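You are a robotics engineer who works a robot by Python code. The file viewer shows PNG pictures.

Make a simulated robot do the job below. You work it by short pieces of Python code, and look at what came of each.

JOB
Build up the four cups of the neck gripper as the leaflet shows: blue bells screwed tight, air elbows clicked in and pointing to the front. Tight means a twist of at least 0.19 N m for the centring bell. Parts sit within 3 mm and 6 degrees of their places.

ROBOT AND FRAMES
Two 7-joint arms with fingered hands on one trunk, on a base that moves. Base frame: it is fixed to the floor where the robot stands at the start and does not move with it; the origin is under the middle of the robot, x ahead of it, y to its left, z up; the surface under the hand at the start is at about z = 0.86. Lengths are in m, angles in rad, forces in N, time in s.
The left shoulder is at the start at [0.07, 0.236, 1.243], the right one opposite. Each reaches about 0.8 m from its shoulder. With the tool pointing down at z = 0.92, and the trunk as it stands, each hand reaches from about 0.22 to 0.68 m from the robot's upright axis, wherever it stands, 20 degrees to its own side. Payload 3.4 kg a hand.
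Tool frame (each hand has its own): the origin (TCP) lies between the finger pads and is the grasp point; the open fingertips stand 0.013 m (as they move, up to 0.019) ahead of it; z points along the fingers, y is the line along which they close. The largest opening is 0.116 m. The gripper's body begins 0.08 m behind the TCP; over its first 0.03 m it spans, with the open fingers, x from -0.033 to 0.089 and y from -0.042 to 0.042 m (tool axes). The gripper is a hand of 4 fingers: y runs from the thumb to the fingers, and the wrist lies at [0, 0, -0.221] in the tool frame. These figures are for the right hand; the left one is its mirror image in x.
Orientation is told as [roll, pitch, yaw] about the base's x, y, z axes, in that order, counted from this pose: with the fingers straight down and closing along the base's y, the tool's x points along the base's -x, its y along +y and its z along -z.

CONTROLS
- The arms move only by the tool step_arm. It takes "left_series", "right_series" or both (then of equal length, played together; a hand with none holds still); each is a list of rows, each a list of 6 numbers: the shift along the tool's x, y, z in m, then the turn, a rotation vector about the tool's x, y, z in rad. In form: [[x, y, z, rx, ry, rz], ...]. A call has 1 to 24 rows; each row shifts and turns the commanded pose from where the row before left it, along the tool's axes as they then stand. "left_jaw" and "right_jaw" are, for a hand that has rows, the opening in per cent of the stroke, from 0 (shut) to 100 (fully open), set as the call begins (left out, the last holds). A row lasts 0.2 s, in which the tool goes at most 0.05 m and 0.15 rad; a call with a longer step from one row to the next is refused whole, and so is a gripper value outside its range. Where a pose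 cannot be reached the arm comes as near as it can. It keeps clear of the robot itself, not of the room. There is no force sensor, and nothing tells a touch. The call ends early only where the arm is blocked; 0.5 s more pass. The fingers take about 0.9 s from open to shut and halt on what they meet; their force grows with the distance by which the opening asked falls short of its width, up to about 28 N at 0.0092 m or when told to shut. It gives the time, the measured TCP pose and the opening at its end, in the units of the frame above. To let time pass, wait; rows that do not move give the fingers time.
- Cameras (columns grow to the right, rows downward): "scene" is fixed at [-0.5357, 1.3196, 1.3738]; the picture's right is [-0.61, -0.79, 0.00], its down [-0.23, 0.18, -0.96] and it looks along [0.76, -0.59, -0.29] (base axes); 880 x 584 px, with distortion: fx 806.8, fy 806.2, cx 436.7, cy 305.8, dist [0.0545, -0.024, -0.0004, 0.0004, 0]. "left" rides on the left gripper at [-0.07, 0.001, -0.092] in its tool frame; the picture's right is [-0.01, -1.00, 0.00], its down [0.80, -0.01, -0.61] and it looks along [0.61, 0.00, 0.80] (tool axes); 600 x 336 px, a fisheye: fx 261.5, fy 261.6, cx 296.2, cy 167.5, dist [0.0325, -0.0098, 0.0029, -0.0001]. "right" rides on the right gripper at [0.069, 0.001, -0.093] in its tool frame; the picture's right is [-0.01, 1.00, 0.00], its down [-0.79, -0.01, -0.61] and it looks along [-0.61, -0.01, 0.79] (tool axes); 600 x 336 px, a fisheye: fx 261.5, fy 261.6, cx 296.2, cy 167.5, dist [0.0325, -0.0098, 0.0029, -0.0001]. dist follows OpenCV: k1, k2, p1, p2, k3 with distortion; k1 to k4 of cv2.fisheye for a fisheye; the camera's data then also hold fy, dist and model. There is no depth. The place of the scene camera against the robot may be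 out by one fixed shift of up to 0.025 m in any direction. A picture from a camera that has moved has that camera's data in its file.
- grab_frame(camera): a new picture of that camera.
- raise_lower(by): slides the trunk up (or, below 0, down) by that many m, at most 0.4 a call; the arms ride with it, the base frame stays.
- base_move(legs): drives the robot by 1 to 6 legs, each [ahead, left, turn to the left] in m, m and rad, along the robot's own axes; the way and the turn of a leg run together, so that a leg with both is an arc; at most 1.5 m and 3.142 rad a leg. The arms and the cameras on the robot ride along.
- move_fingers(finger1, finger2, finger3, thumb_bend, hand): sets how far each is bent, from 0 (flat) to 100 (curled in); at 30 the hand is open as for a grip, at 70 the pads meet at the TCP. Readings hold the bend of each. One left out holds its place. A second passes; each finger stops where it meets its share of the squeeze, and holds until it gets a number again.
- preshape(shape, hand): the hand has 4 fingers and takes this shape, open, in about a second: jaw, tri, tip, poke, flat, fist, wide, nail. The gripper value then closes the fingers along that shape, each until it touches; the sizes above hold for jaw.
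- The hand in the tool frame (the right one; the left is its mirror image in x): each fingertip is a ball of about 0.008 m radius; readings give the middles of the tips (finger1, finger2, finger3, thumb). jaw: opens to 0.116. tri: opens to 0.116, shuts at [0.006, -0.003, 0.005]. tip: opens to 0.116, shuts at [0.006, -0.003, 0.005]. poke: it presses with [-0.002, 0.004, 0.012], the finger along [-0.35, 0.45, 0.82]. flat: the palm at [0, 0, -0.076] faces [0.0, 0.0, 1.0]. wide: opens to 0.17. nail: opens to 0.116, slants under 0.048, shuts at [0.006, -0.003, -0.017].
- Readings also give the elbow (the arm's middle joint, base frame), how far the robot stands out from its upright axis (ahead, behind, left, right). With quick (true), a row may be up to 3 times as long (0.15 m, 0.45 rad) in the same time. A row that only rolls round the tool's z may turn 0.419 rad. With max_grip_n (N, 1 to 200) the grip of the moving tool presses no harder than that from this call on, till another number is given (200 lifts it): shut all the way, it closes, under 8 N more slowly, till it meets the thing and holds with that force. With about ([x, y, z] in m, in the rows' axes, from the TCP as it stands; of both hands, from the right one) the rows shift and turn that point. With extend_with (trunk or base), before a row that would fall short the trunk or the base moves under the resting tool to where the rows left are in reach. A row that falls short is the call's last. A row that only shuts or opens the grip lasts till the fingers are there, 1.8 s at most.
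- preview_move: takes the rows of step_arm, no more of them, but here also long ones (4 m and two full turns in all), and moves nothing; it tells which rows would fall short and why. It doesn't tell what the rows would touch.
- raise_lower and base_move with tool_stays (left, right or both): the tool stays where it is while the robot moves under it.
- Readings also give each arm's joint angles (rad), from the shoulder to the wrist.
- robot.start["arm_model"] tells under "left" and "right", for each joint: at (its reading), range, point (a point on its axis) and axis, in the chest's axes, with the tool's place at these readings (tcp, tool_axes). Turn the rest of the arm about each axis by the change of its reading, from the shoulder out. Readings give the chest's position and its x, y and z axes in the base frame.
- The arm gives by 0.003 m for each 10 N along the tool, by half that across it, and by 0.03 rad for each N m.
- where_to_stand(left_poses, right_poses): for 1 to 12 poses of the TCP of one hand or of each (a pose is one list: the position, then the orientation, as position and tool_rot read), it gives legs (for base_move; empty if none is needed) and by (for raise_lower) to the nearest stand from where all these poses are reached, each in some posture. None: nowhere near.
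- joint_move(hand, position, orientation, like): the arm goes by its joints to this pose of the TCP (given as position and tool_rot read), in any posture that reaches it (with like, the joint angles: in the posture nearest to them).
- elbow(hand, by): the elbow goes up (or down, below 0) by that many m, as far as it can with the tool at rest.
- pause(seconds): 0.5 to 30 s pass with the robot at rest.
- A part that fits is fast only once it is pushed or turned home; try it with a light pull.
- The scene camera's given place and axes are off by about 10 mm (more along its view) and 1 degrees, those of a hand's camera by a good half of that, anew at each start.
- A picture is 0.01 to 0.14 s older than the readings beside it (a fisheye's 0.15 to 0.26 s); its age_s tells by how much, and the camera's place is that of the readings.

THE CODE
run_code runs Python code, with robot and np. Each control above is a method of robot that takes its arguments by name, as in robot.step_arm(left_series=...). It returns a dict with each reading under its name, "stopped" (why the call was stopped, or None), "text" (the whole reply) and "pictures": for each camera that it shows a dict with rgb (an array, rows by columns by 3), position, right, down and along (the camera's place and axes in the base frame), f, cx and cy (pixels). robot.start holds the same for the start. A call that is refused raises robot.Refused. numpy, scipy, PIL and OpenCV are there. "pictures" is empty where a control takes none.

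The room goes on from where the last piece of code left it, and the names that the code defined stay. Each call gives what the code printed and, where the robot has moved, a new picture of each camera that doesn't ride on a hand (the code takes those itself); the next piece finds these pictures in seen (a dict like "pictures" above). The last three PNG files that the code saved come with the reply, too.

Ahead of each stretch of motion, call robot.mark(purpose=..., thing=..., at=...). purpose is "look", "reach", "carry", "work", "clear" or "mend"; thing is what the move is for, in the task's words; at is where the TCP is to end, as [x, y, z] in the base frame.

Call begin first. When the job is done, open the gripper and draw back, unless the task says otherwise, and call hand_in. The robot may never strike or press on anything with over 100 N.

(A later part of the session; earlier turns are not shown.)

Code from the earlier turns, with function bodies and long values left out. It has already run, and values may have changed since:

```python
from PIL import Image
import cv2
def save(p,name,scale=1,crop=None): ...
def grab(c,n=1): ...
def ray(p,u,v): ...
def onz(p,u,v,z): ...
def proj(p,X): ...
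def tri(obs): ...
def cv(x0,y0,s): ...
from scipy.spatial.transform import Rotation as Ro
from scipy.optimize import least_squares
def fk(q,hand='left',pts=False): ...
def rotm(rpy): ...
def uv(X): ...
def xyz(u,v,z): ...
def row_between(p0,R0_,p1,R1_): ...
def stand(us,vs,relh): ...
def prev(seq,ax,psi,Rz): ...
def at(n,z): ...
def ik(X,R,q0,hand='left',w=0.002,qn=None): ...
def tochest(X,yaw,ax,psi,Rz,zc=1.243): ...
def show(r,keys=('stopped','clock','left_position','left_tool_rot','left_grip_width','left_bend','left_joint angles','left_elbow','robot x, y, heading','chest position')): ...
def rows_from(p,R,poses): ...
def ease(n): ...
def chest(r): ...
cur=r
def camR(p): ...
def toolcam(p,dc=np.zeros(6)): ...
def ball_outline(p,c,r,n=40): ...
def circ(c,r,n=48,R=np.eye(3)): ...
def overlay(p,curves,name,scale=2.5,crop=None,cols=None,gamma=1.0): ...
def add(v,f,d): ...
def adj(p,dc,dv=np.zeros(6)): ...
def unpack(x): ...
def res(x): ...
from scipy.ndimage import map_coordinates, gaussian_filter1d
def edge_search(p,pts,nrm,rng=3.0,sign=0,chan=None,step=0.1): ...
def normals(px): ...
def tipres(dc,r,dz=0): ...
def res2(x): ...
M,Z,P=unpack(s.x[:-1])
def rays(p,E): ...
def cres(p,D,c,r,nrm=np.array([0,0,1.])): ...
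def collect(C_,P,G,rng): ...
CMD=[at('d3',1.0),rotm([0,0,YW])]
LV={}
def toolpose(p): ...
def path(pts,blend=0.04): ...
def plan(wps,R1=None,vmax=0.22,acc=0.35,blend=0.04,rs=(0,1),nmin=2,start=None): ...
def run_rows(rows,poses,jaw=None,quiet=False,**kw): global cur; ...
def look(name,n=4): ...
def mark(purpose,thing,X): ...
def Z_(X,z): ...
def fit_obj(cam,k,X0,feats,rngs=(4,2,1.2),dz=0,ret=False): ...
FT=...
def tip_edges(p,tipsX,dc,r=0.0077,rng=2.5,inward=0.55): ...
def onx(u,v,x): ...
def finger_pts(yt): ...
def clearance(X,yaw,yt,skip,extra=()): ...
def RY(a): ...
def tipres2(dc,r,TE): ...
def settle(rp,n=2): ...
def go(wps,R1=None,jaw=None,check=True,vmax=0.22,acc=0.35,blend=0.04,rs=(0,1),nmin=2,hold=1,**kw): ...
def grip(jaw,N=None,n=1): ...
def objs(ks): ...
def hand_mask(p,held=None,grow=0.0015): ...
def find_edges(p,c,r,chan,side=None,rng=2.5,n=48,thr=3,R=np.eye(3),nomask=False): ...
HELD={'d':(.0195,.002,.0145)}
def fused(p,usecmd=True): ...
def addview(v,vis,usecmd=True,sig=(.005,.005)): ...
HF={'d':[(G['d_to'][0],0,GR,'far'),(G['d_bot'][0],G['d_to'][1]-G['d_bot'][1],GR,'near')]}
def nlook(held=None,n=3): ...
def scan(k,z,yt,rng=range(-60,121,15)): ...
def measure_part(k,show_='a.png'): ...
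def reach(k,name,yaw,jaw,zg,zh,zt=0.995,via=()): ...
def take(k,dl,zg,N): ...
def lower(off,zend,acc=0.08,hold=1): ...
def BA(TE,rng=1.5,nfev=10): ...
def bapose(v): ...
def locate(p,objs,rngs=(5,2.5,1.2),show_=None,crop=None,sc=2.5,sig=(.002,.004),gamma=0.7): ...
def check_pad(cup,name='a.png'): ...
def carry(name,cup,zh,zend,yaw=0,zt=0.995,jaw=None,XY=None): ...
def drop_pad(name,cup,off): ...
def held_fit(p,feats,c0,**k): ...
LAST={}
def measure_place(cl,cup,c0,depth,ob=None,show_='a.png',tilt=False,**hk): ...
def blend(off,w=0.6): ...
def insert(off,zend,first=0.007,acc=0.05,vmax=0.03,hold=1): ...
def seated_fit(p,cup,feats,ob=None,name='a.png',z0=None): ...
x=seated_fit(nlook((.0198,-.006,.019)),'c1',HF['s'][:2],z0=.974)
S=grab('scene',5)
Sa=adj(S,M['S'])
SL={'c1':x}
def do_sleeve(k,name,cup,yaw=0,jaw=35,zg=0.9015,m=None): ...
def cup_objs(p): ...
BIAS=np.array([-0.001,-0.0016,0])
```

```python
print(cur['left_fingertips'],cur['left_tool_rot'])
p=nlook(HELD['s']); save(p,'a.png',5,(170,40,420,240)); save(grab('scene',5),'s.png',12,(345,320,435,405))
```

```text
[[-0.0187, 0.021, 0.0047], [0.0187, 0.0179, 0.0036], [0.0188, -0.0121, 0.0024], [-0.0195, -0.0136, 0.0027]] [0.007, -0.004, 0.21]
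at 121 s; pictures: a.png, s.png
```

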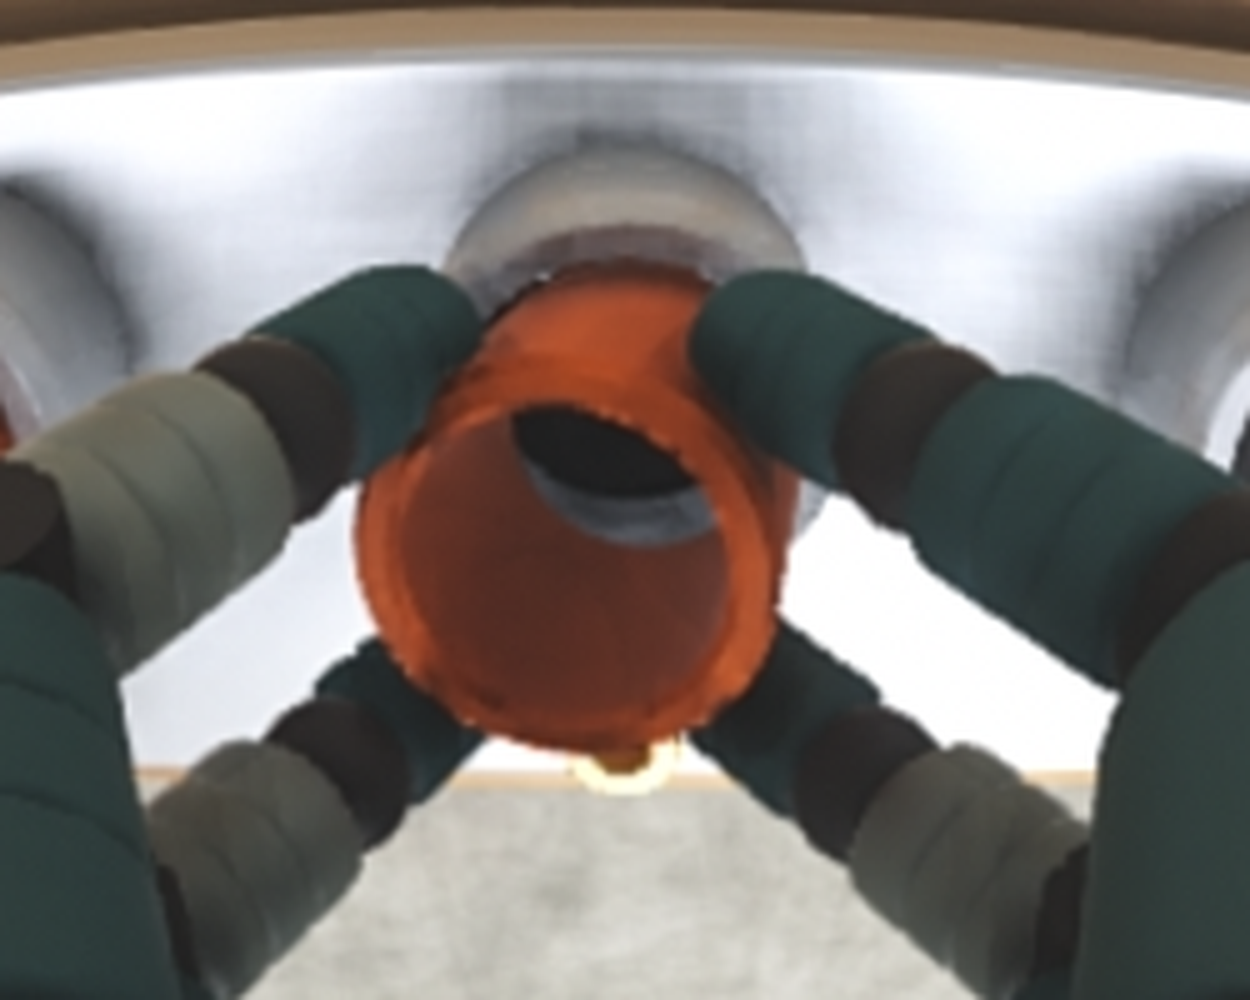

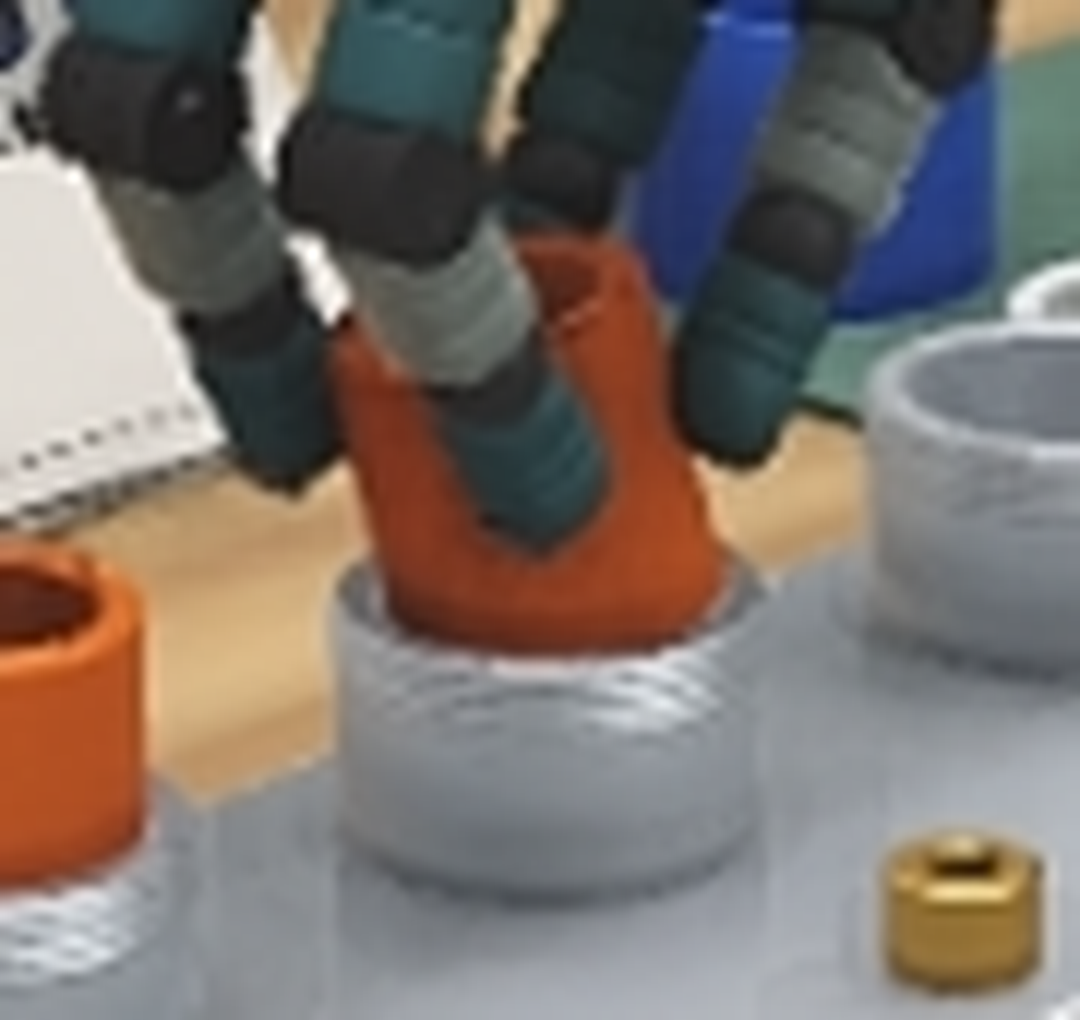

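```python
mark('mend','orange sleeve 3',Z_(CMD[0],0.998))
go([Z_(CMD[0]+[0.002,0.0005,0],0.998)],acc=0.08,hold=2)
print(cur['left_fingertips'])
p=nlook((.024,-.01,.037)); S=grab('scene',5)
def orange(rgb):
    f=rgb.astype(float)+3; return (f[...,0]-f[...,1])/(f[...,0]+f[...,1])
a=np.array(Image.fromarray(p['rgb']).crop((210,50,380,220)).resize((850,850),Image.BICUBIC))
o=(orange(p['rgb'])*500).clip(0,255).astype(np.uint8); b=np.array(Image.fromarray(o).crop((210,50,380,220)).resize((850,850),Image.BICUBIC).convert('RGB'))
Image.fromarray(np.hstack([a,b])).save('a.png')
a=np.array(Image.fromarray(S['rgb']).crop((350,310,430,400)).resize((800,900),Image.BICUBIC))
o=(orange(S['rgb'])*500).clip(0,255).astype(np.uint8); b=np.array(Image.fromarray(o).crop((350,310,430,400)).resize((800,900),Image.BICUBIC).convert('RGB'))
Image.fromarray(np.hstack([a,b])).save('s.png')
```

```text
cmd [0.3303 0.6859 0.998 ] read-cmd mm [-0.6 -1.6 -0.1] w 0.0172 q [1.066, 2.08, -1.319, 2.03, -1.44, 1.293, -1.401] chz 1.2399 t 122.6
[[-0.0191, 0.0189, 0.0046], [0.0185, 0.0175, 0.0052], [0.0186, -0.0146, 0.004], [-0.019, -0.015, 0.0048]]
at 123 s; pictures: scene, a.png, s.png
```

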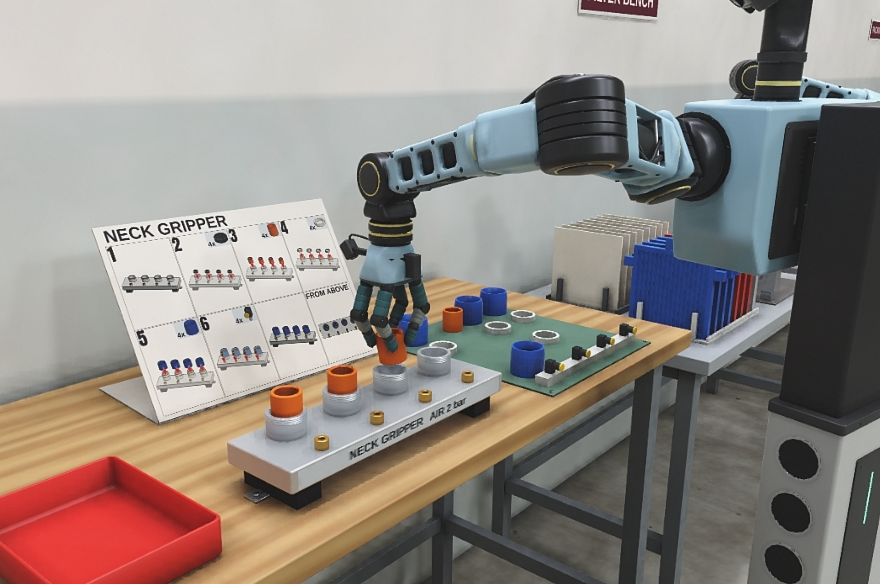

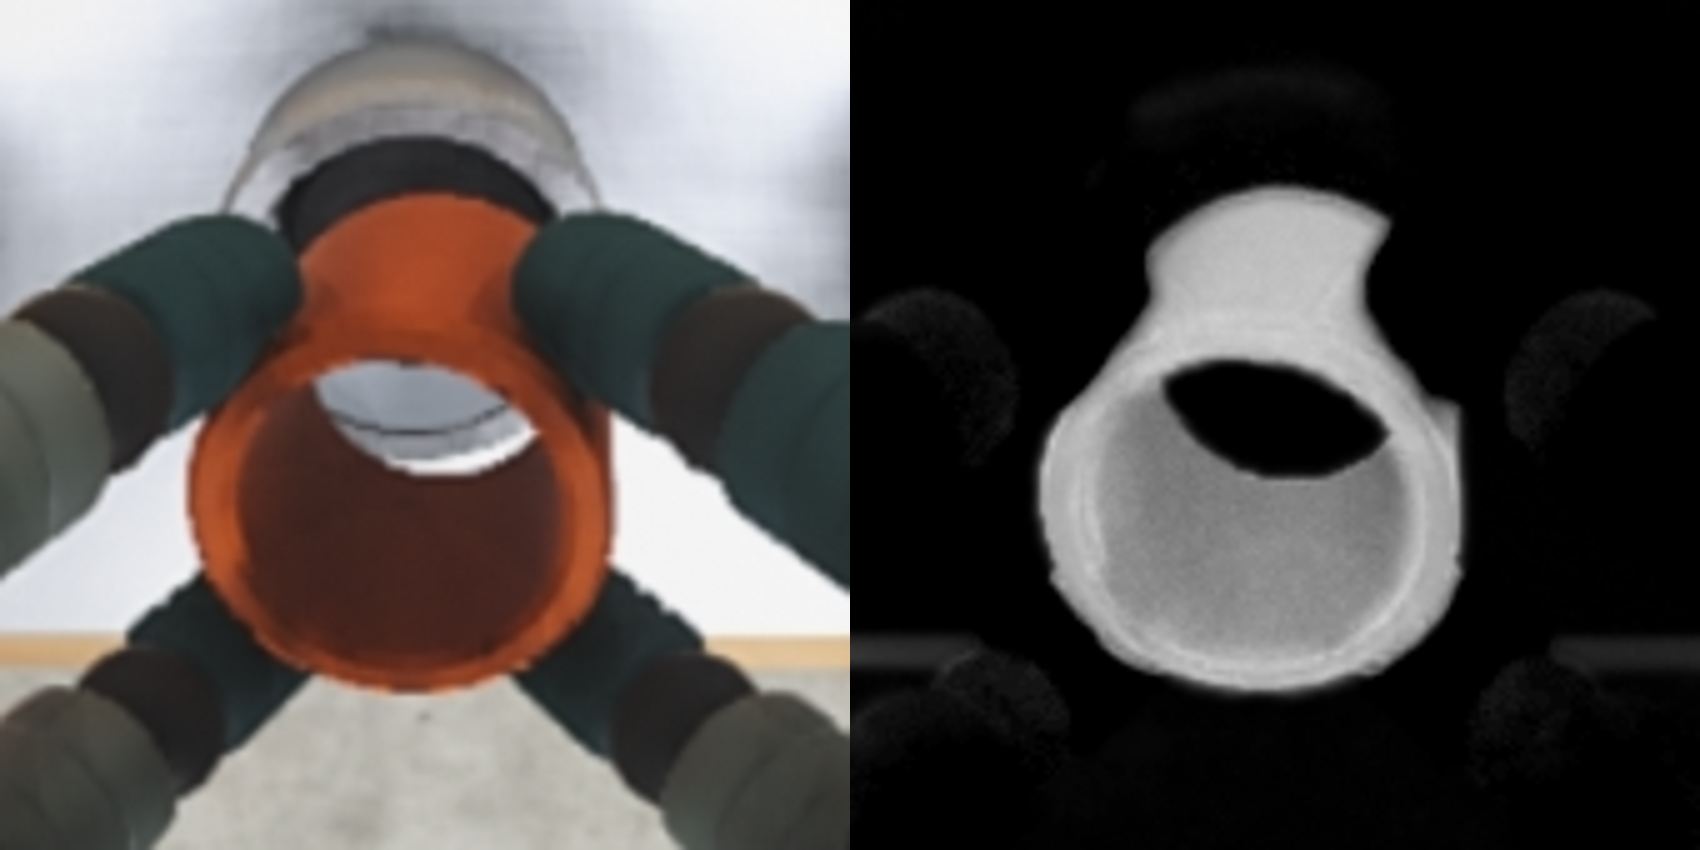

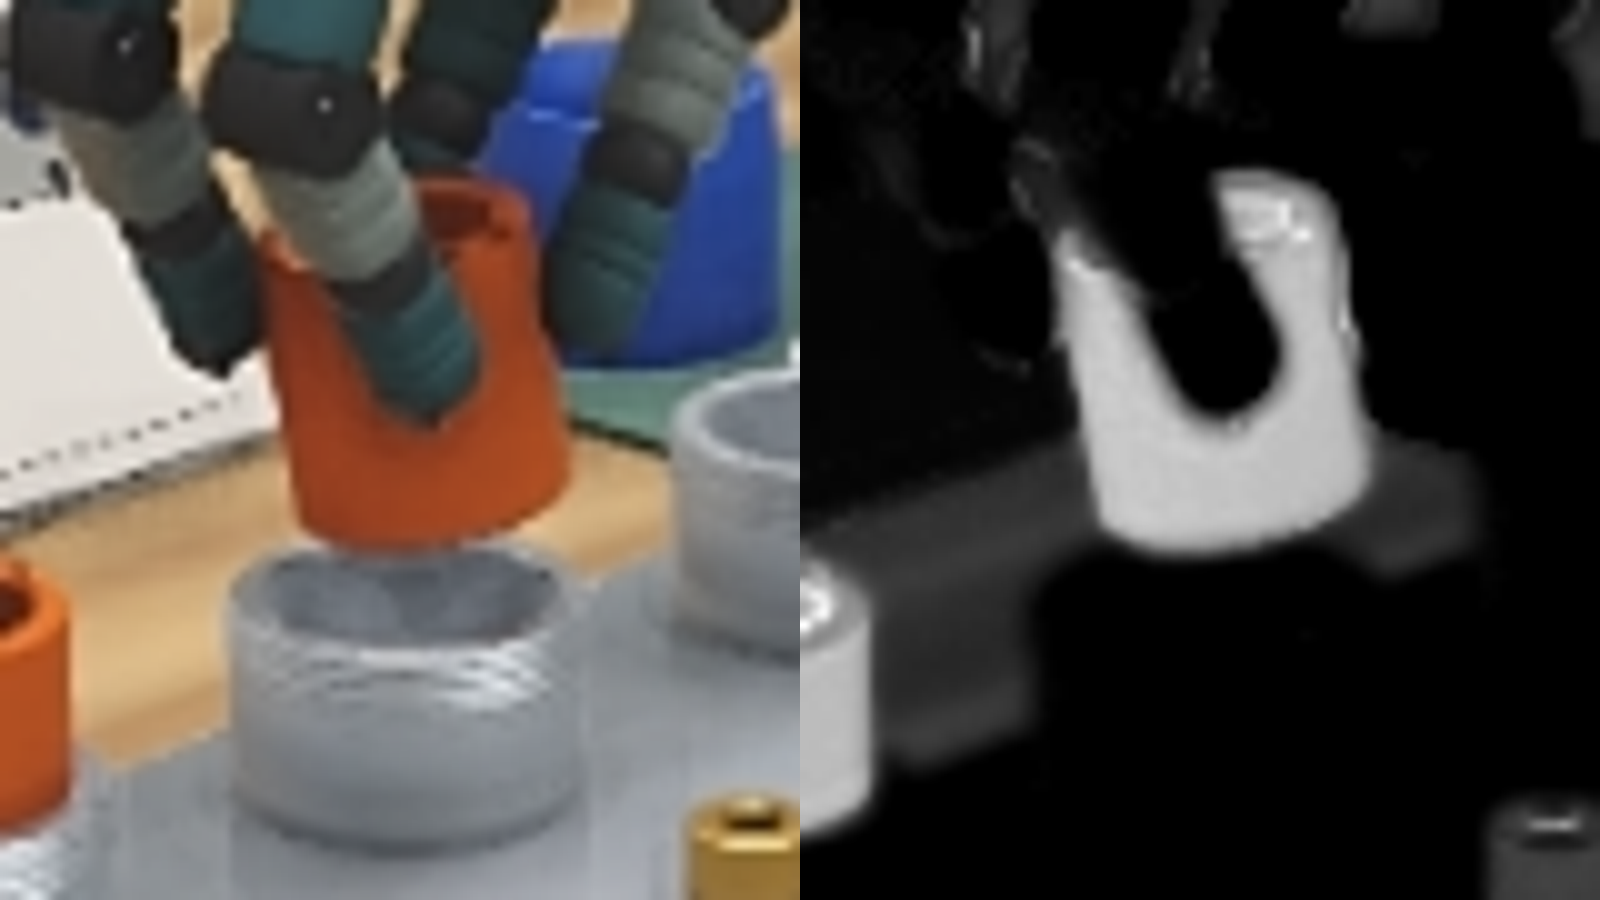

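```python
def seg_edges(p,segf,thr,box,step=1.0):
    x0,y0,x1,y1=[int(a) for a in box]; x0=max(x0,0); y0=max(y0,0); sg=segf(p['rgb'])[y0:y1,x0:x1].astype(np.float32); k=4
    up=cv2.resize(cv2.GaussianBlur(sg,(0,0),0.5),None,fx=k,fy=k,interpolation=cv2.INTER_CUBIC)
    cs,_=cv2.findContours((up>thr).astype(np.uint8),cv2.RETR_LIST,cv2.CHAIN_APPROX_NONE); out=[]; img=p['rgb'].astype(float)
    for c_ in cs:
        if len(c_)<60: continue
        c_=c_[:,0].astype(float); sm_=gaussian_filter1d(c_,5,axis=0,mode='wrap'); t=np.roll(sm_,-2,0)-np.roll(sm_,2,0); t/=np.linalg.norm(t,axis=1)[:,None]+1e-9; n=np.stack([t[:,1],-t[:,0]],1)
        idx=np.arange(0,len(c_),int(k*step)); q=(sm_[idx]+.5)/k-.5; n=n[idx]
        sgn=np.sign(map_coordinates(sg,[(q-n)[:,1],(q-n)[:,0]],order=1,mode='nearest')-map_coordinates(sg,[(q+n)[:,1],(q+n)[:,0]],order=1,mode='nearest')); n=n*sgn[:,None]
        keep=(q[:,0]>2)&(q[:,1]>2)&(q[:,0]<sg.shape[1]-3)&(q[:,1]<sg.shape[0]-3); q=q[keep]+[x0,y0]; n=n[keep]
        ts=np.arange(-2.5,2.51,0.1); pr=np.stack([map_coordinates(img[...,c],[q[:,1,None]+n[:,1,None]*ts,q[:,0,None]+n[:,0,None]*ts],order=1,mode='nearest') for c in range(3)],-1)
        d=pr[:,-1]-pr[:,0]; al=np.einsum('ntc,nc->nt',pr-pr[:,:1],d)/(np.sum(d*d,1)[:,None]+1e-6); i=(al>0.5).argmax(1)
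        ok=(np.linalg.norm(d,axis=1)>18)&(np.abs(ts[i])<1.6); out.append(np.c_[q+n*(ts[i]-.05)[:,None],n][ok])
    return np.vstack(out) if out else np.zeros((0,4))
def polydist(E,poly):
    a=poly; b=np.roll(poly,-1,0); d=b-a; w=E[:,None,:]-a[None]; t=np.clip((w*d).sum(-1)/((d*d).sum(-1)+1e-12),0,1)
    v=w-t[...,None]*d; D=np.linalg.norm(v,axis=-1); j=D.argmin(1); i=np.arange(len(E)); nn=np.stack([d[j,1],-d[j,0]],1); nn/=np.linalg.norm(nn,axis=1)[:,None]+1e-12
    area=np.sum(a[:,0]*b[:,1]-a[:,1]*b[:,0]); nn*=np.sign(area); return D[i,j]*np.sign((v[i,j]*nn).sum(1)),nn
from scipy.spatial import ConvexHull
def tube_curves(cam,x,prof):
    R=Ro.from_rotvec([x[3],x[4],0]).as_matrix(); n=R[:,2]
    pts=np.vstack([proj(cam,circ(x[:3]-n*d,r_,72,R)) for r_,d in prof['out']]); hull=pts[ConvexHull(pts).vertices]
    return [hull]+[proj(cam,circ(x[:3]-n*d,r_,72,R)) for r_,d in prof['in']]
def fit_tube(cams,x0,prof,segf,thr,sig=(.01,.01,.01,.3,.3),name=None,gates=(8,4,2,1.2),extra=None):
    """x = top centre (world) and tilt rotvec xy; cams: list of (cam, weight px)"""
    x=np.array(x0,float); Es=[]
    for cam,w in cams:
        hl=tube_curves(cam,x,prof)[0]; box=np.r_[hl.min(0)-14,hl.max(0)+14]; E=seg_edges(cam,segf,thr,box)
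        if 'fmask' in cam: ij=np.round(E[:,:2]).astype(int); E=E[cam['fmask'][ij[:,1],ij[:,0]]==0]
        Es.append((E,box))
    for gate in gates:
        sel=[]
        for (cam,w),(E,box) in zip(cams,Es):
            cu=tube_curves(cam,x,prof); best=np.full(len(E),1e9); wh=np.full(len(E),-1)
            for j,c_ in enumerate(cu):
                if j and cam['model']!='fisheye': continue
                d,nn=polydist(E[:,:2],c_); al=(nn*E[:,2:]).sum(1)*(1 if j==0 else -1); d=np.where(al>0.88,np.abs(d),1e9); u_=d<best; best[u_]=d[u_]; wh[u_]=j
            wh[best>gate*(1 if cam['model']=='fisheye' else 0.7)]=-1; sel.append(wh)
        def f(x):
            o=[]
            for (cam,w),(E,box),wh in zip(cams,Es,sel):
                cu=tube_curves(cam,x,prof)
                for j,c_ in enumerate(cu):
                    if (wh==j).any(): o.append(polydist(E[wh==j,:2],c_)[0]/w)
            return np.r_[np.concatenate(o),(x-x0)/np.array(sig)]
        ss=least_squares(f,x,loss='soft_l1',x_scale=[1e-3]*3+[.03]*2,diff_step=None,max_nfev=15); x=ss.x
    if name:
        ims=[]
        for (cam,w),(E,box),wh in zip(cams,Es,sel):
            cu=tube_curves(cam,x,prof); cu=cu if cam['model']=='fisheye' else cu[:1]; cx_,cy_=(box[:2]+box[2:])/2; hw=80 if cam['model']=='fisheye' else 40
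            ims.append(overlay(cam,cu+[E[wh>=0,:2]],None,400/hw,(int(cx_)-hw,int(cy_)-hw,int(cx_)+hw,int(cy_)+hw),cols=[(0,255,255)]*len(cu)+[(255,255,0)],gamma=0.8))
        Image.fromarray(np.hstack(ims)).save(name)
    return x,([int((w>=0).sum()) for w in sel],round(float(np.median(np.abs(ss.fun[:-5]))*cams[0][1]),2))
def near_mask(p):
    q=dict(p); q['read']=dict(p['read']); q['read']['left_fingertips']=[t for t in p['read']['left_fingertips'] if t[0]<0]; return hand_mask(q,None,0.0003)
PROF={'s':{'out':[(.0196,0),(.0195,.040)],'in':[(.0149,0),(.0149,.040)]}}
def held_world(p,prof,segf,thr,ztop,S=None,name='b.png',ob=None,sig=(.004,.004,.003,.2,.2),x0=None,show_=None):
    tp,R,cam,info=locate(fused(p),ob or cup_objs(p),rngs=(5,2.5,1.5),sig=(.0012,.003),show_=show_); cam['fmask']=near_mask(p)
    cams=[(cam,0.4)]+([(adj(S,M['S']),0.5)] if S is not None else [])
    if x0 is None: x0=np.r_[tp+R@[0,0,ztop],0,0]
    x,i2=fit_tube(cams,x0,prof,segf,thr,sig,name)
    n=Ro.from_rotvec([x[3],x[4],0]).as_matrix()[:,2]; LAST.update(err=tp-p['cmd'][0],tp=tp,R=R,cam=cam,n=n,x=x)
    print(p['name'],'tool-cmd',((tp-p['cmd'][0])*1e3).round(1),info,'top in tool',(R.T@(x[:3]-tp)*1e3).round(1),'tilt deg',np.degrees(x[3:]).round(1),i2)
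    return x,n
for v,cup in [('L26','c1'),('L31','c2'),('L34','c3')]:
    x,n=held_world(LV[v],PROF['s'],orange,0.22,-.0035,name=None); print('   bottom-cup',((x[:3]-n*.04-P[cup])*1e3).round(1))
x,n=held_world(p,PROF['s'],orange,0.22,-.007,name=None); print('   bottom-cup',((x[:3]-n*.04-P['c3'])*1e3).round(1))
x,n=held_world(p,PROF['s'],orange,0.22,-.007,S=S,x0=x); print('   bottom-cup',((x[:3]-n*.04-P['c3'])*1e3).round(1))
```

```text
L26 tool-cmd [-1.1 -1.1  2.7] (327, 0.13) top in tool [ 0.4  0.7 -3.7] tilt deg [-0.7  0.3] ([243], 0.17)
   bottom-cup [-1.3  0.4 14.2]
L31 tool-cmd [-1.4 -0.8  0.1] (262, 0.16) top in tool [ 0.8 -0.  -3.7] tilt deg [-0.6 -0.1] ([226], 0.14)
   bottom-cup [-1.5 -0.1 11.5]
L34 tool-cmd [ 0.1 -0.7 -1.5] (176, 0.16) top in tool [-0.6 -0.1 -2.8] tilt deg [0.4 0.4] ([255], 0.22)
   bottom-cup [1.4 1.3 9. ]
L36 tool-cmd [-0.6 -1.7 -0.5] (166, 0.16) top in tool [-2.2  2.4 -5.5] tilt deg [-6.5  5.3] ([269], 0.24)
   bottom-cup [-1.6 -2.8 14.1]
L36 tool-cmd [-0.6 -1.7 -0.5] (166, 0.16) top in tool [-2.2  2.4 -5.5] tilt deg [-6.6  5.3] ([270, 80], 0.24)
   bottom-cup [-1.6 -2.8 14.1]
at 123 s; pictures: b.png
```

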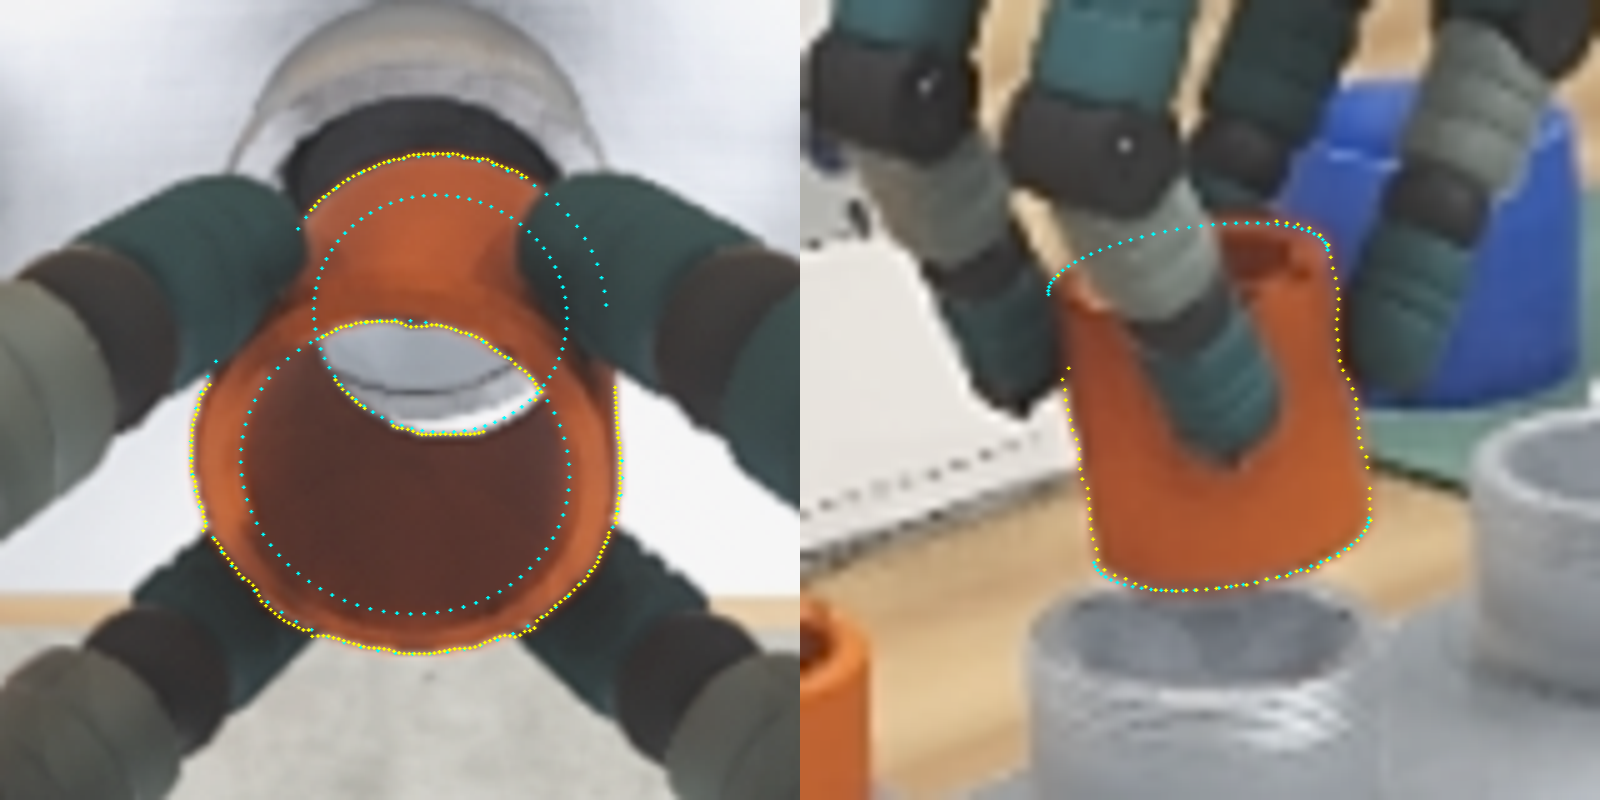

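```python
def align(x,depth,target,err_after=None):
    """new commanded pose that puts the part upright with its bottom centre at target"""
    tp,R=LAST['tp'],LAST['R']; Rc=Ro.from_rotvec([x[3],x[4],0]).inv().as_matrix(); b=x[:3]-LAST['n']*depth
    tp1=np.array(target)+Rc@(tp-b); e=LAST['err'] if err_after is None else err_after
    return tp1-e,Rc@CMD[1]
p1,R1_=align(x,.04,P['c3']+[0,0,.008]); print(p1,p1-CMD[0])
go([p1],R1_,nmin=5,hold=2)
p=nlook((.024,-.01,.037)); S=grab('scene',4)
x,n=held_world(p,PROF['s'],orange,0.22,-.0055,S=S); print('   bottom-cup',((x[:3]-n*.04-P['c3'])*1e3).round(1))
```

```text
[0.3288 0.6848 0.9919] [-0.0016 -0.0011 -0.0061]
cmd [0.3288 0.6848 0.9919] read-cmd mm [-0.5 -2.7 -0.9] w 0.0172 q [1.059, 2.166, -1.363, 2.171, -1.588, 1.143, -1.299] chz 1.2399 t 124.1
L37 tool-cmd [-0.4 -2.4 -0. ] (145, 0.14) top in tool [-2.   2.3 -5.5] tilt deg [-0.1 -0.3] ([274, 85], 0.22)
   bottom-cup [ 0.2 -0.8  8.5]
at 124 s; pictures: scene, b.png
```

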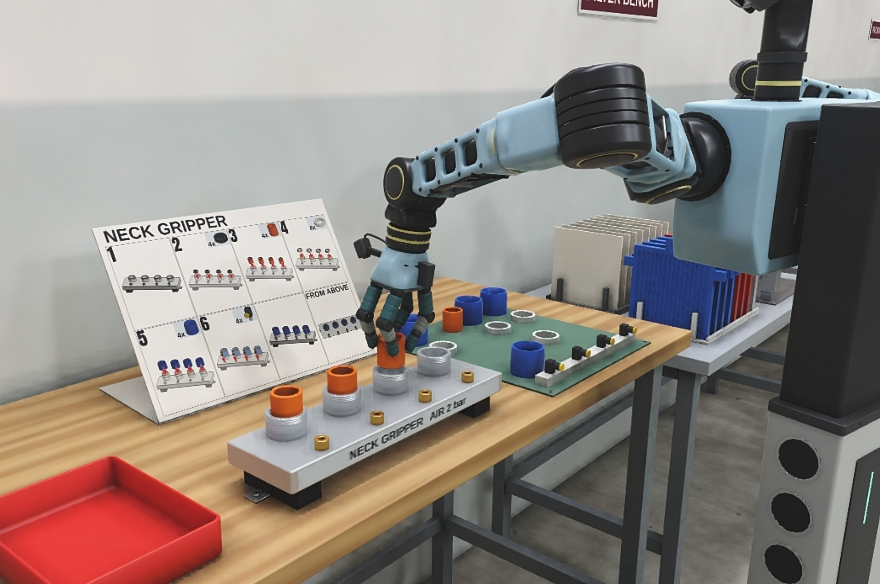

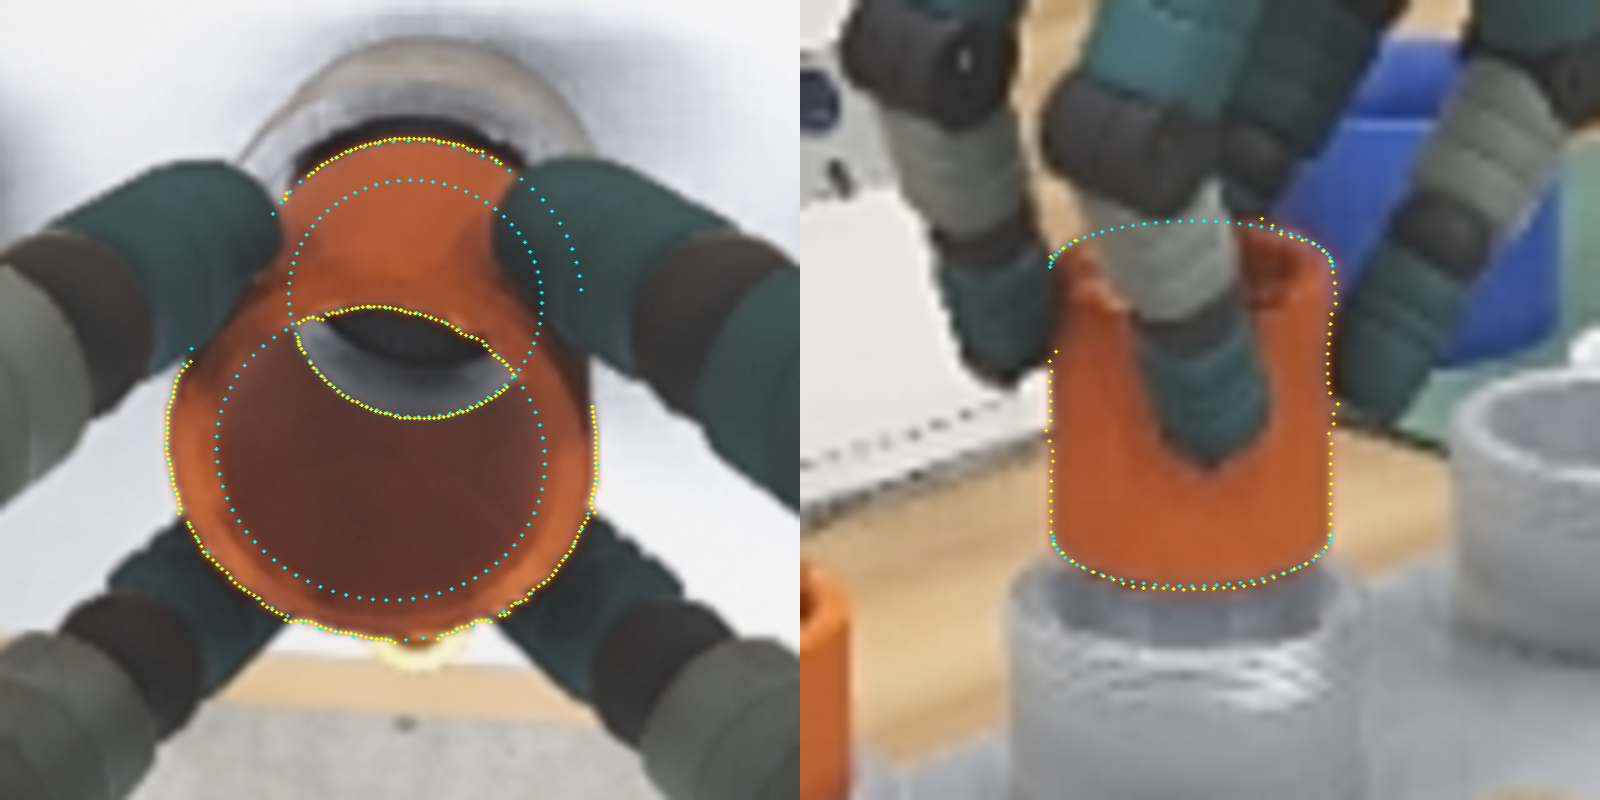

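```python
mark('carry','orange sleeve 3',CMD[0]-[0,0,0.0225])
insert(np.array([0.0000,-0.0006,0]),CMD[0][2]-0.0225,first=0.004,vmax=0.02)
assert cur['left_position'][2]-CMD[0][2]<0.004
mark('clear','orange sleeve 3',CMD[0]+[0,0,0.04]); grip(37)
def seated2(cup,prof,segf,thr,z0,held,name='b.png'):
    p=nlook(held); S=grab('scene',3)
    x,n=held_world(p,prof,segf,thr,0,S=S,x0=np.r_[P[cup][:2],z0,0,0],sig=(.003,.003,.003,.05,.05),name=name)
    print('   xy off',((x[:2]-P[cup][:2])*1e3).round(1),'top %.4f'%x[2]); return x
PS={'out':[(.0196,0),(.0196,.0245)],'in':[(.0149,0),(.0149,.040)]}
SL['c3']=seated2('c3',PS,orange,0.22,.974,(.022,-.008,.019))
for zg in (.9015,.905): scan('s4',zg,.027,range(-90,121,15))
```

```text
cmd [0.3288 0.6854 0.9694] read-cmd mm [-1.  -1.5  0.9] w 0.0187 q [1.035, 2.136, -1.414, 2.157, -1.63, 1.079, -1.278] chz 1.2399 t 126.0
cmd [0.3288 0.6854 0.9694] read-cmd mm [-0.9 -1.4 -0.9] w 0.0435 q [1.033, 2.135, -1.415, 2.157, -1.632, 1.077, -1.276] chz 1.2399 t 127.2
  tips [[-0.0185, 0.0309, 0.005], [0.0188, 0.0306, 0.0051], [0.019, -0.0289, 0.0033], [-0.0189, -0.0299, 0.005]] [55.0, 55.0, 56.0, 55.0]
L38 tool-cmd [-0.4 -2.  -0.3] (159, 0.21) top in tool [-1.9  1.9 -4.4] tilt deg [0.  1.4] ([310, 40], 0.21)
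   xy off [ 0.1 -0.1] top 0.9739
s4 [(-90, 11), (-75, 11), (-60, 3), (-45, -6), (-30, -9), (-15, -9), (0, -8), (15, -8), (30, -9), (45, -9), (60, -5), (75, 3), (90, 11), (105, 11), (120, 3)]
s4 [(-90, 11), (-75, 11), (-60, 3), (-45, -5), (-30, -9), (-15, -9), (0, -5), (15, -5), (30, -9), (45, -9), (60, -5), (75, 3), (90, 11), (105, 11), (120, 3)]
at 127 s; pictures: scene, b.png
```

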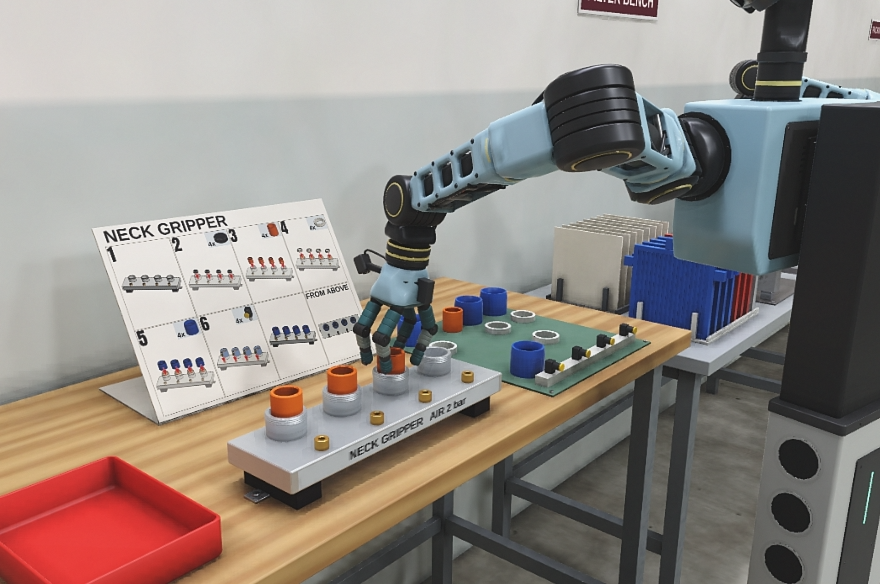

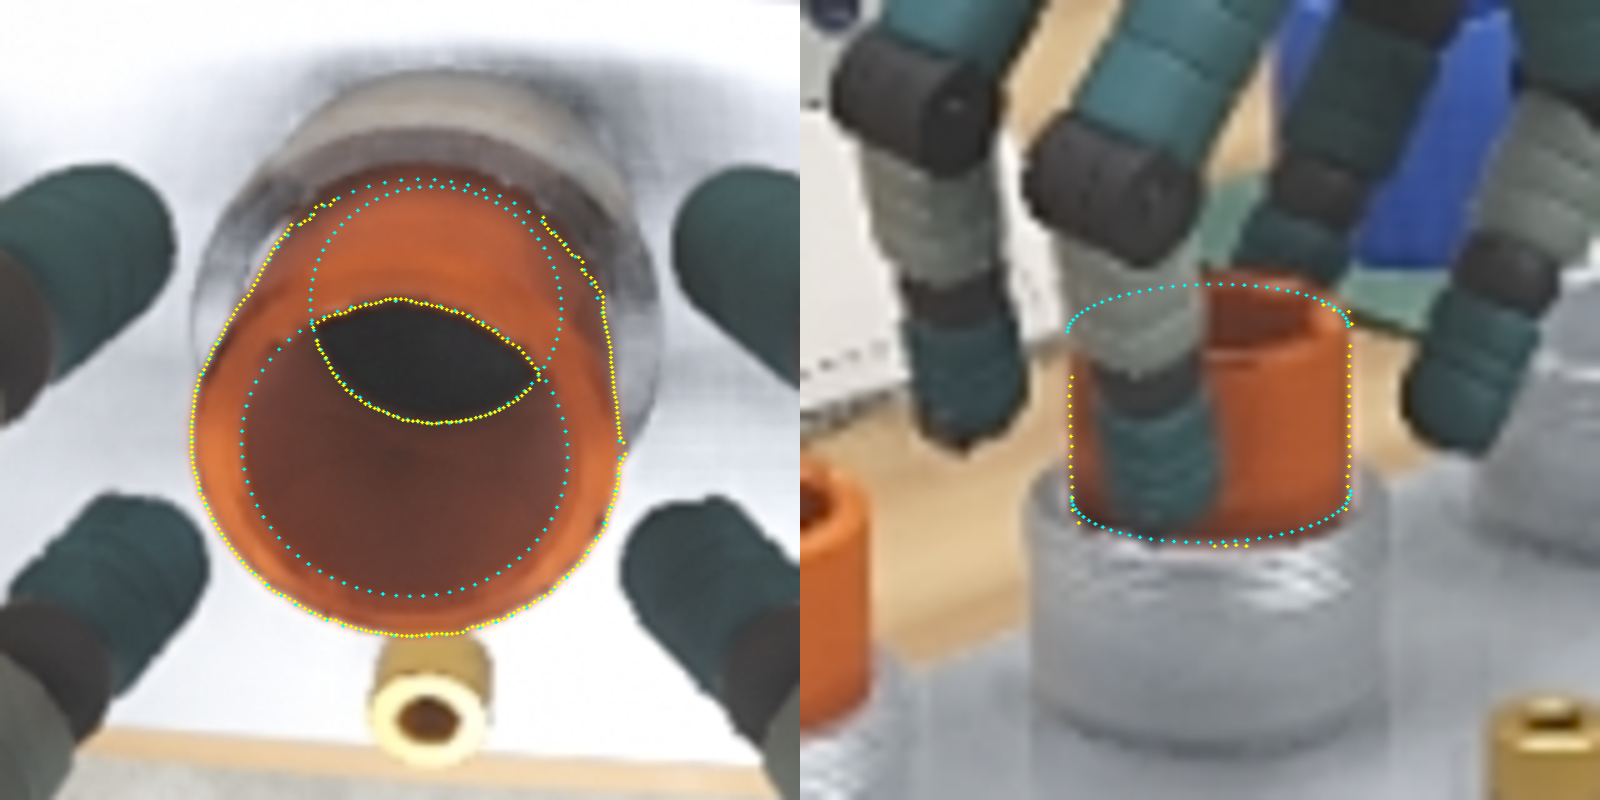

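```python
BIAS=np.array([-0.0008,-0.0016,0])
m=reach('s4','orange sleeve 4',95,33,0.9015,0.945,zt=1.018)
assert m[1]>40 and m[2]<0.35 and np.linalg.norm(m[0])<0.005
take('s4',m[0]*0.8,0.9015,6)
assert 0.012<cur['left_grip_width']<0.030
carry('orange sleeve 4','c4',0.995,0.97,zt=1.012,XY=P['c4']-BIAS)
p=nlook(HELD['s']); S=grab('scene',3)
x,n=held_world(p,PROF['s'],orange,0.22,-.0035,S=S); off=x[:3]-n*.04-P['c4']; print('   bottom-cup',(off*1e3).round(1))
```

```text
cmd [0.6166 0.3404 0.945 ] read-cmd mm [-0.7 -1.3  0.4] w 0.0387 q [1.18, 0.546, -1.199, 1.311, -1.934, 1.635, 0.988] chz 1.2431 t 131.8
L39 s4 seen-model mm [-0.6  2.2] seen-tool [-0.3  3.1] n 109 med 0.2
cmd [0.6164 0.3428 0.9015] read-cmd mm [ 0.9 -2.2  1.5] w 0.0387 q [1.121, 0.532, -1.229, 1.258, -1.969, 1.546, 0.96] chz 1.2431 t 133.3
cmd [0.6164 0.3428 0.9015] read-cmd mm [ 0.9 -2.1  1.3] w 0.0184 q [1.121, 0.532, -1.229, 1.258, -1.969, 1.545, 0.96] chz 1.2431 t 134.9
  tips [[-0.019, 0.0156, 0.0037], [0.0191, 0.0174, 0.0051], [0.0196, -0.0181, 0.0049], [-0.0196, -0.0162, 0.0036]] [65.0, 63.0, 63.0, 64.0]
cmd [0.3502 0.5945 0.995 ] read-cmd mm [ 0.3 -3.  -2. ] w 0.0184 q [0.993, 1.995, -1.222, 2.26, -1.506, 1.283, -1.063] chz 1.242 t 139.9
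  tips [[-0.019, 0.0156, 0.0037], [0.0193, 0.0182, 0.0037], [0.0196, -0.0181, 0.0049], [-0.0194, -0.0154, 0.0041]]
L40 tool-cmd [-0.5 -1.9 -2.2] (139, 0.15) top in tool [ 0.7 -0.1 -3.9] tilt deg [-0.3  0.1] ([231, 79], 0.11)
   bottom-cup [-0.5 -0.7  7.4]
at 140 s; pictures: scene, a.png, b.png
```

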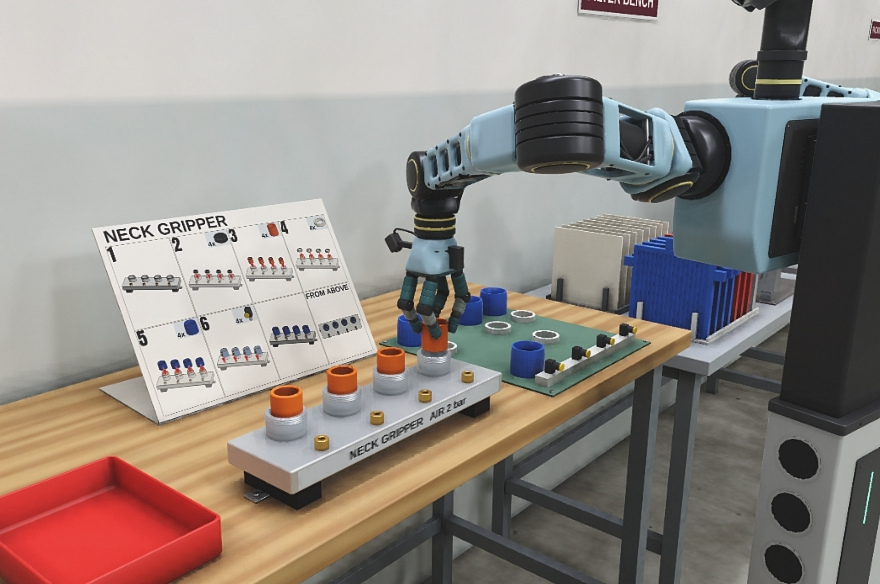

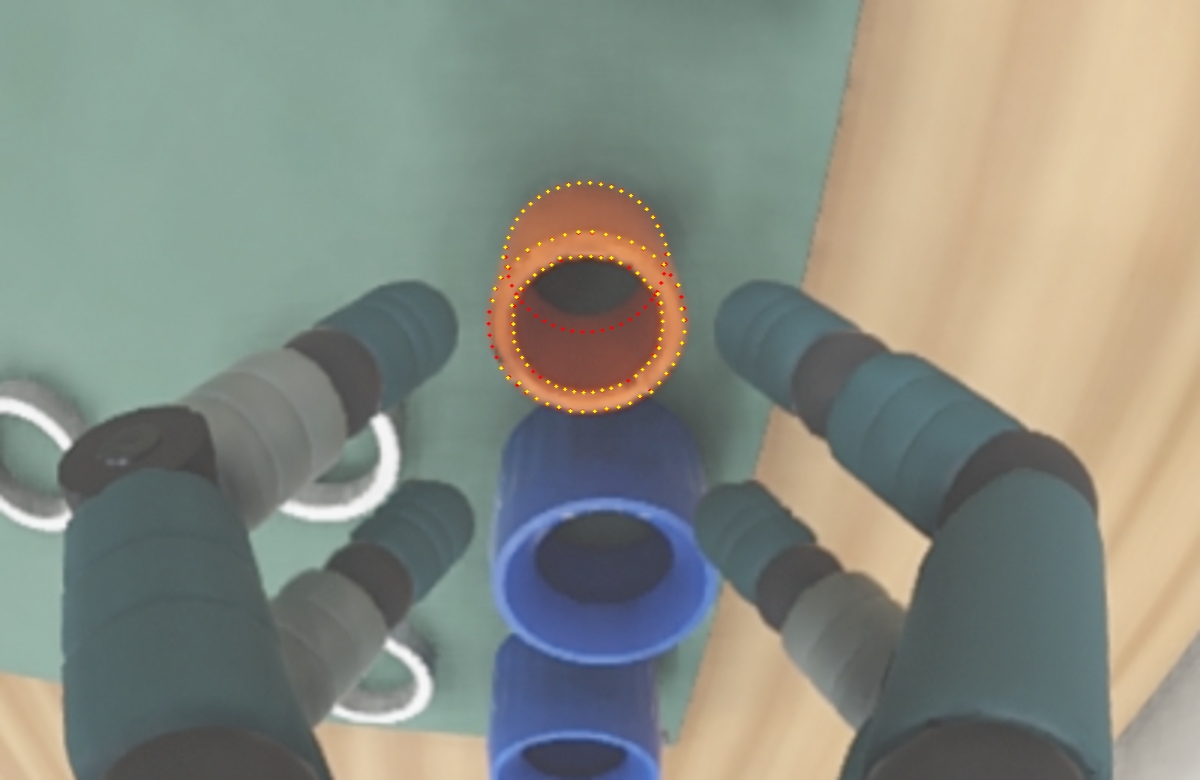

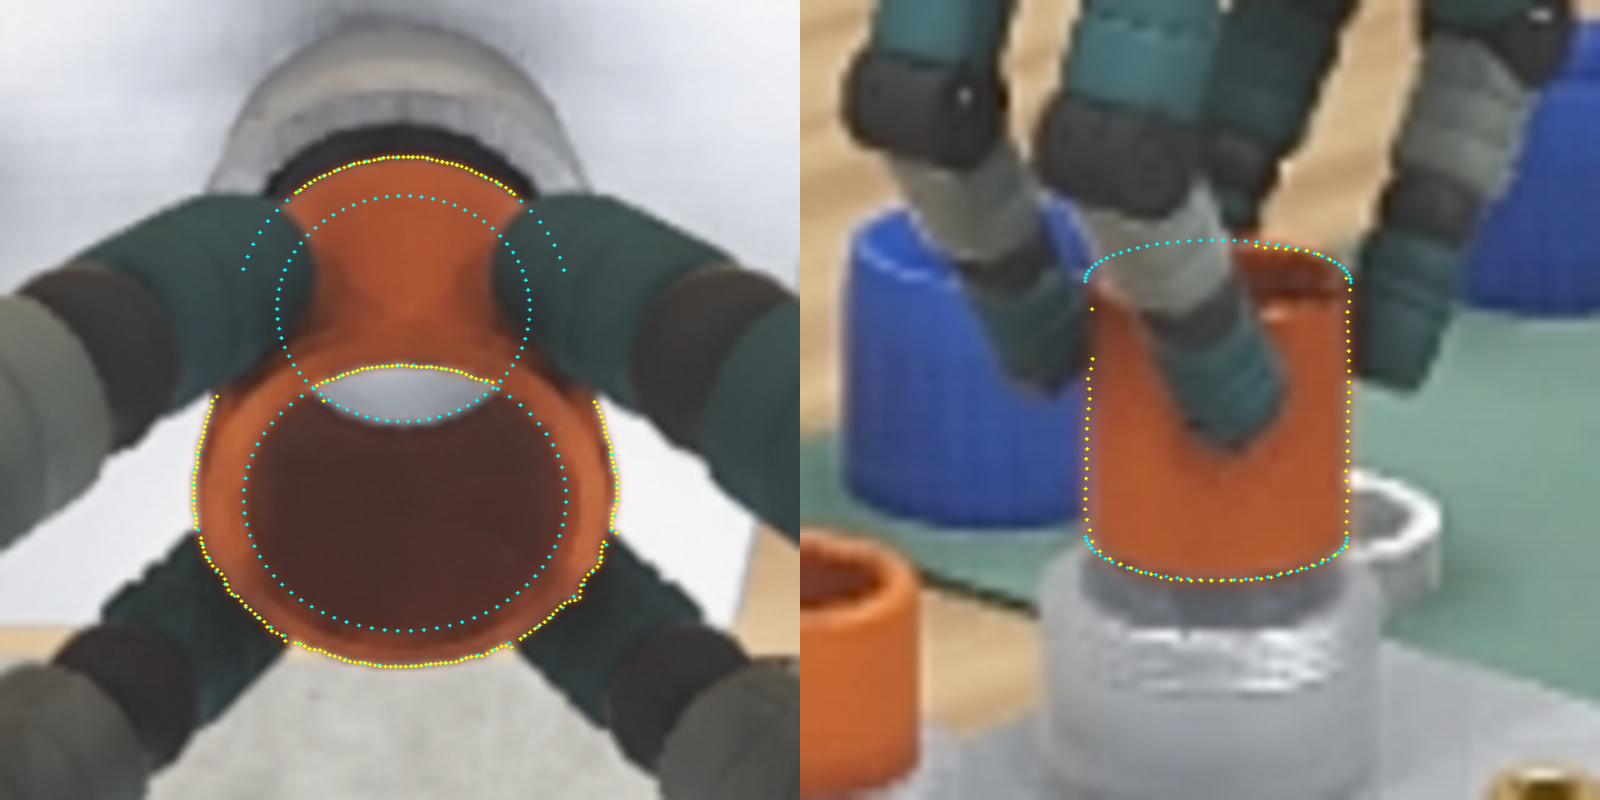

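```python
insert(blend(off,0.6),0.970,first=0.004,vmax=0.022)
assert cur['left_position'][2]-CMD[0][2]<0.004
mark('clear','orange sleeve 4',CMD[0]+[0,0,0.04]); grip(46)
SL['c4']=seated2('c4',PS,orange,0.22,.974,(.022,-.008,.019))
for k in ['r1','r2','r3','r4']: scan(k,.8775,.035,range(-45,61,15))
S=grab('scene',6); Sa=adj(S,M['S'])
for cup in ['c1','c2','c3']:
    x,i2=fit_tube([(Sa,0.5)],np.r_[P[cup][:2],.974,0,0],PS,orange,0.22,(.001,.001,.003,.01,.01)); print(cup,((x[:3]-P[cup])*1e3).round(1),i2)
```

```text
cmd [0.3508 0.5951 0.97  ] read-cmd mm [-0.7 -1.5  0.2] w 0.0184 q [0.956, 1.967, -1.267, 2.246, -1.557, 1.218, -1.045] chz 1.2421 t 141.8
cmd [0.3508 0.5951 0.97  ] read-cmd mm [-1.8 -2.7 -2. ] w 0.0537 q [0.956, 1.967, -1.269, 2.246, -1.557, 1.216, -1.045] chz 1.242 t 143.0
  tips [[-0.0189, 0.0342, 0.0045], [0.0196, 0.0354, 0.0052], [0.0193, -0.0354, 0.0048], [-0.019, -0.0343, 0.0051]] [52.0, 52.0, 52.0, 51.0]
L41 tool-cmd [-1.  -2.7 -0.9] (125, 0.2) top in tool [ 0.7 -0.5 -4.6] tilt deg [-0.7  1.3] ([300, 31], 0.27)
   xy off [-0.1 -1.2] top 0.9737
r1 [(-45, -6), (-30, 7), (-15, 14), (0, 21), (15, 17), (30, 7), (45, -6), (60, -9)]
r2 [(-45, 26), (-30, 32), (-15, 41), (0, 51), (15, 51), (30, 42), (45, 32), (60, 26)]
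r3 [(-45, 4), (-30, 16), (-15, 18), (0, 23), (15, 15), (30, 3), (45, -9), (60, -9)]
r4 [(-45, -3), (-30, 10), (-15, 20), (0, 27), (15, 16), (30, 6), (45, -7), (60, -9)]
c1 [ 0.  -1.3 23.5] ([98], 0.14)
c2 [ 0.  -0.7 23.5] ([89], 0.16)
c3 [-0.1 -0.1 23.8] ([85], 0.17)
at 143 s; pictures: scene, b.png
```

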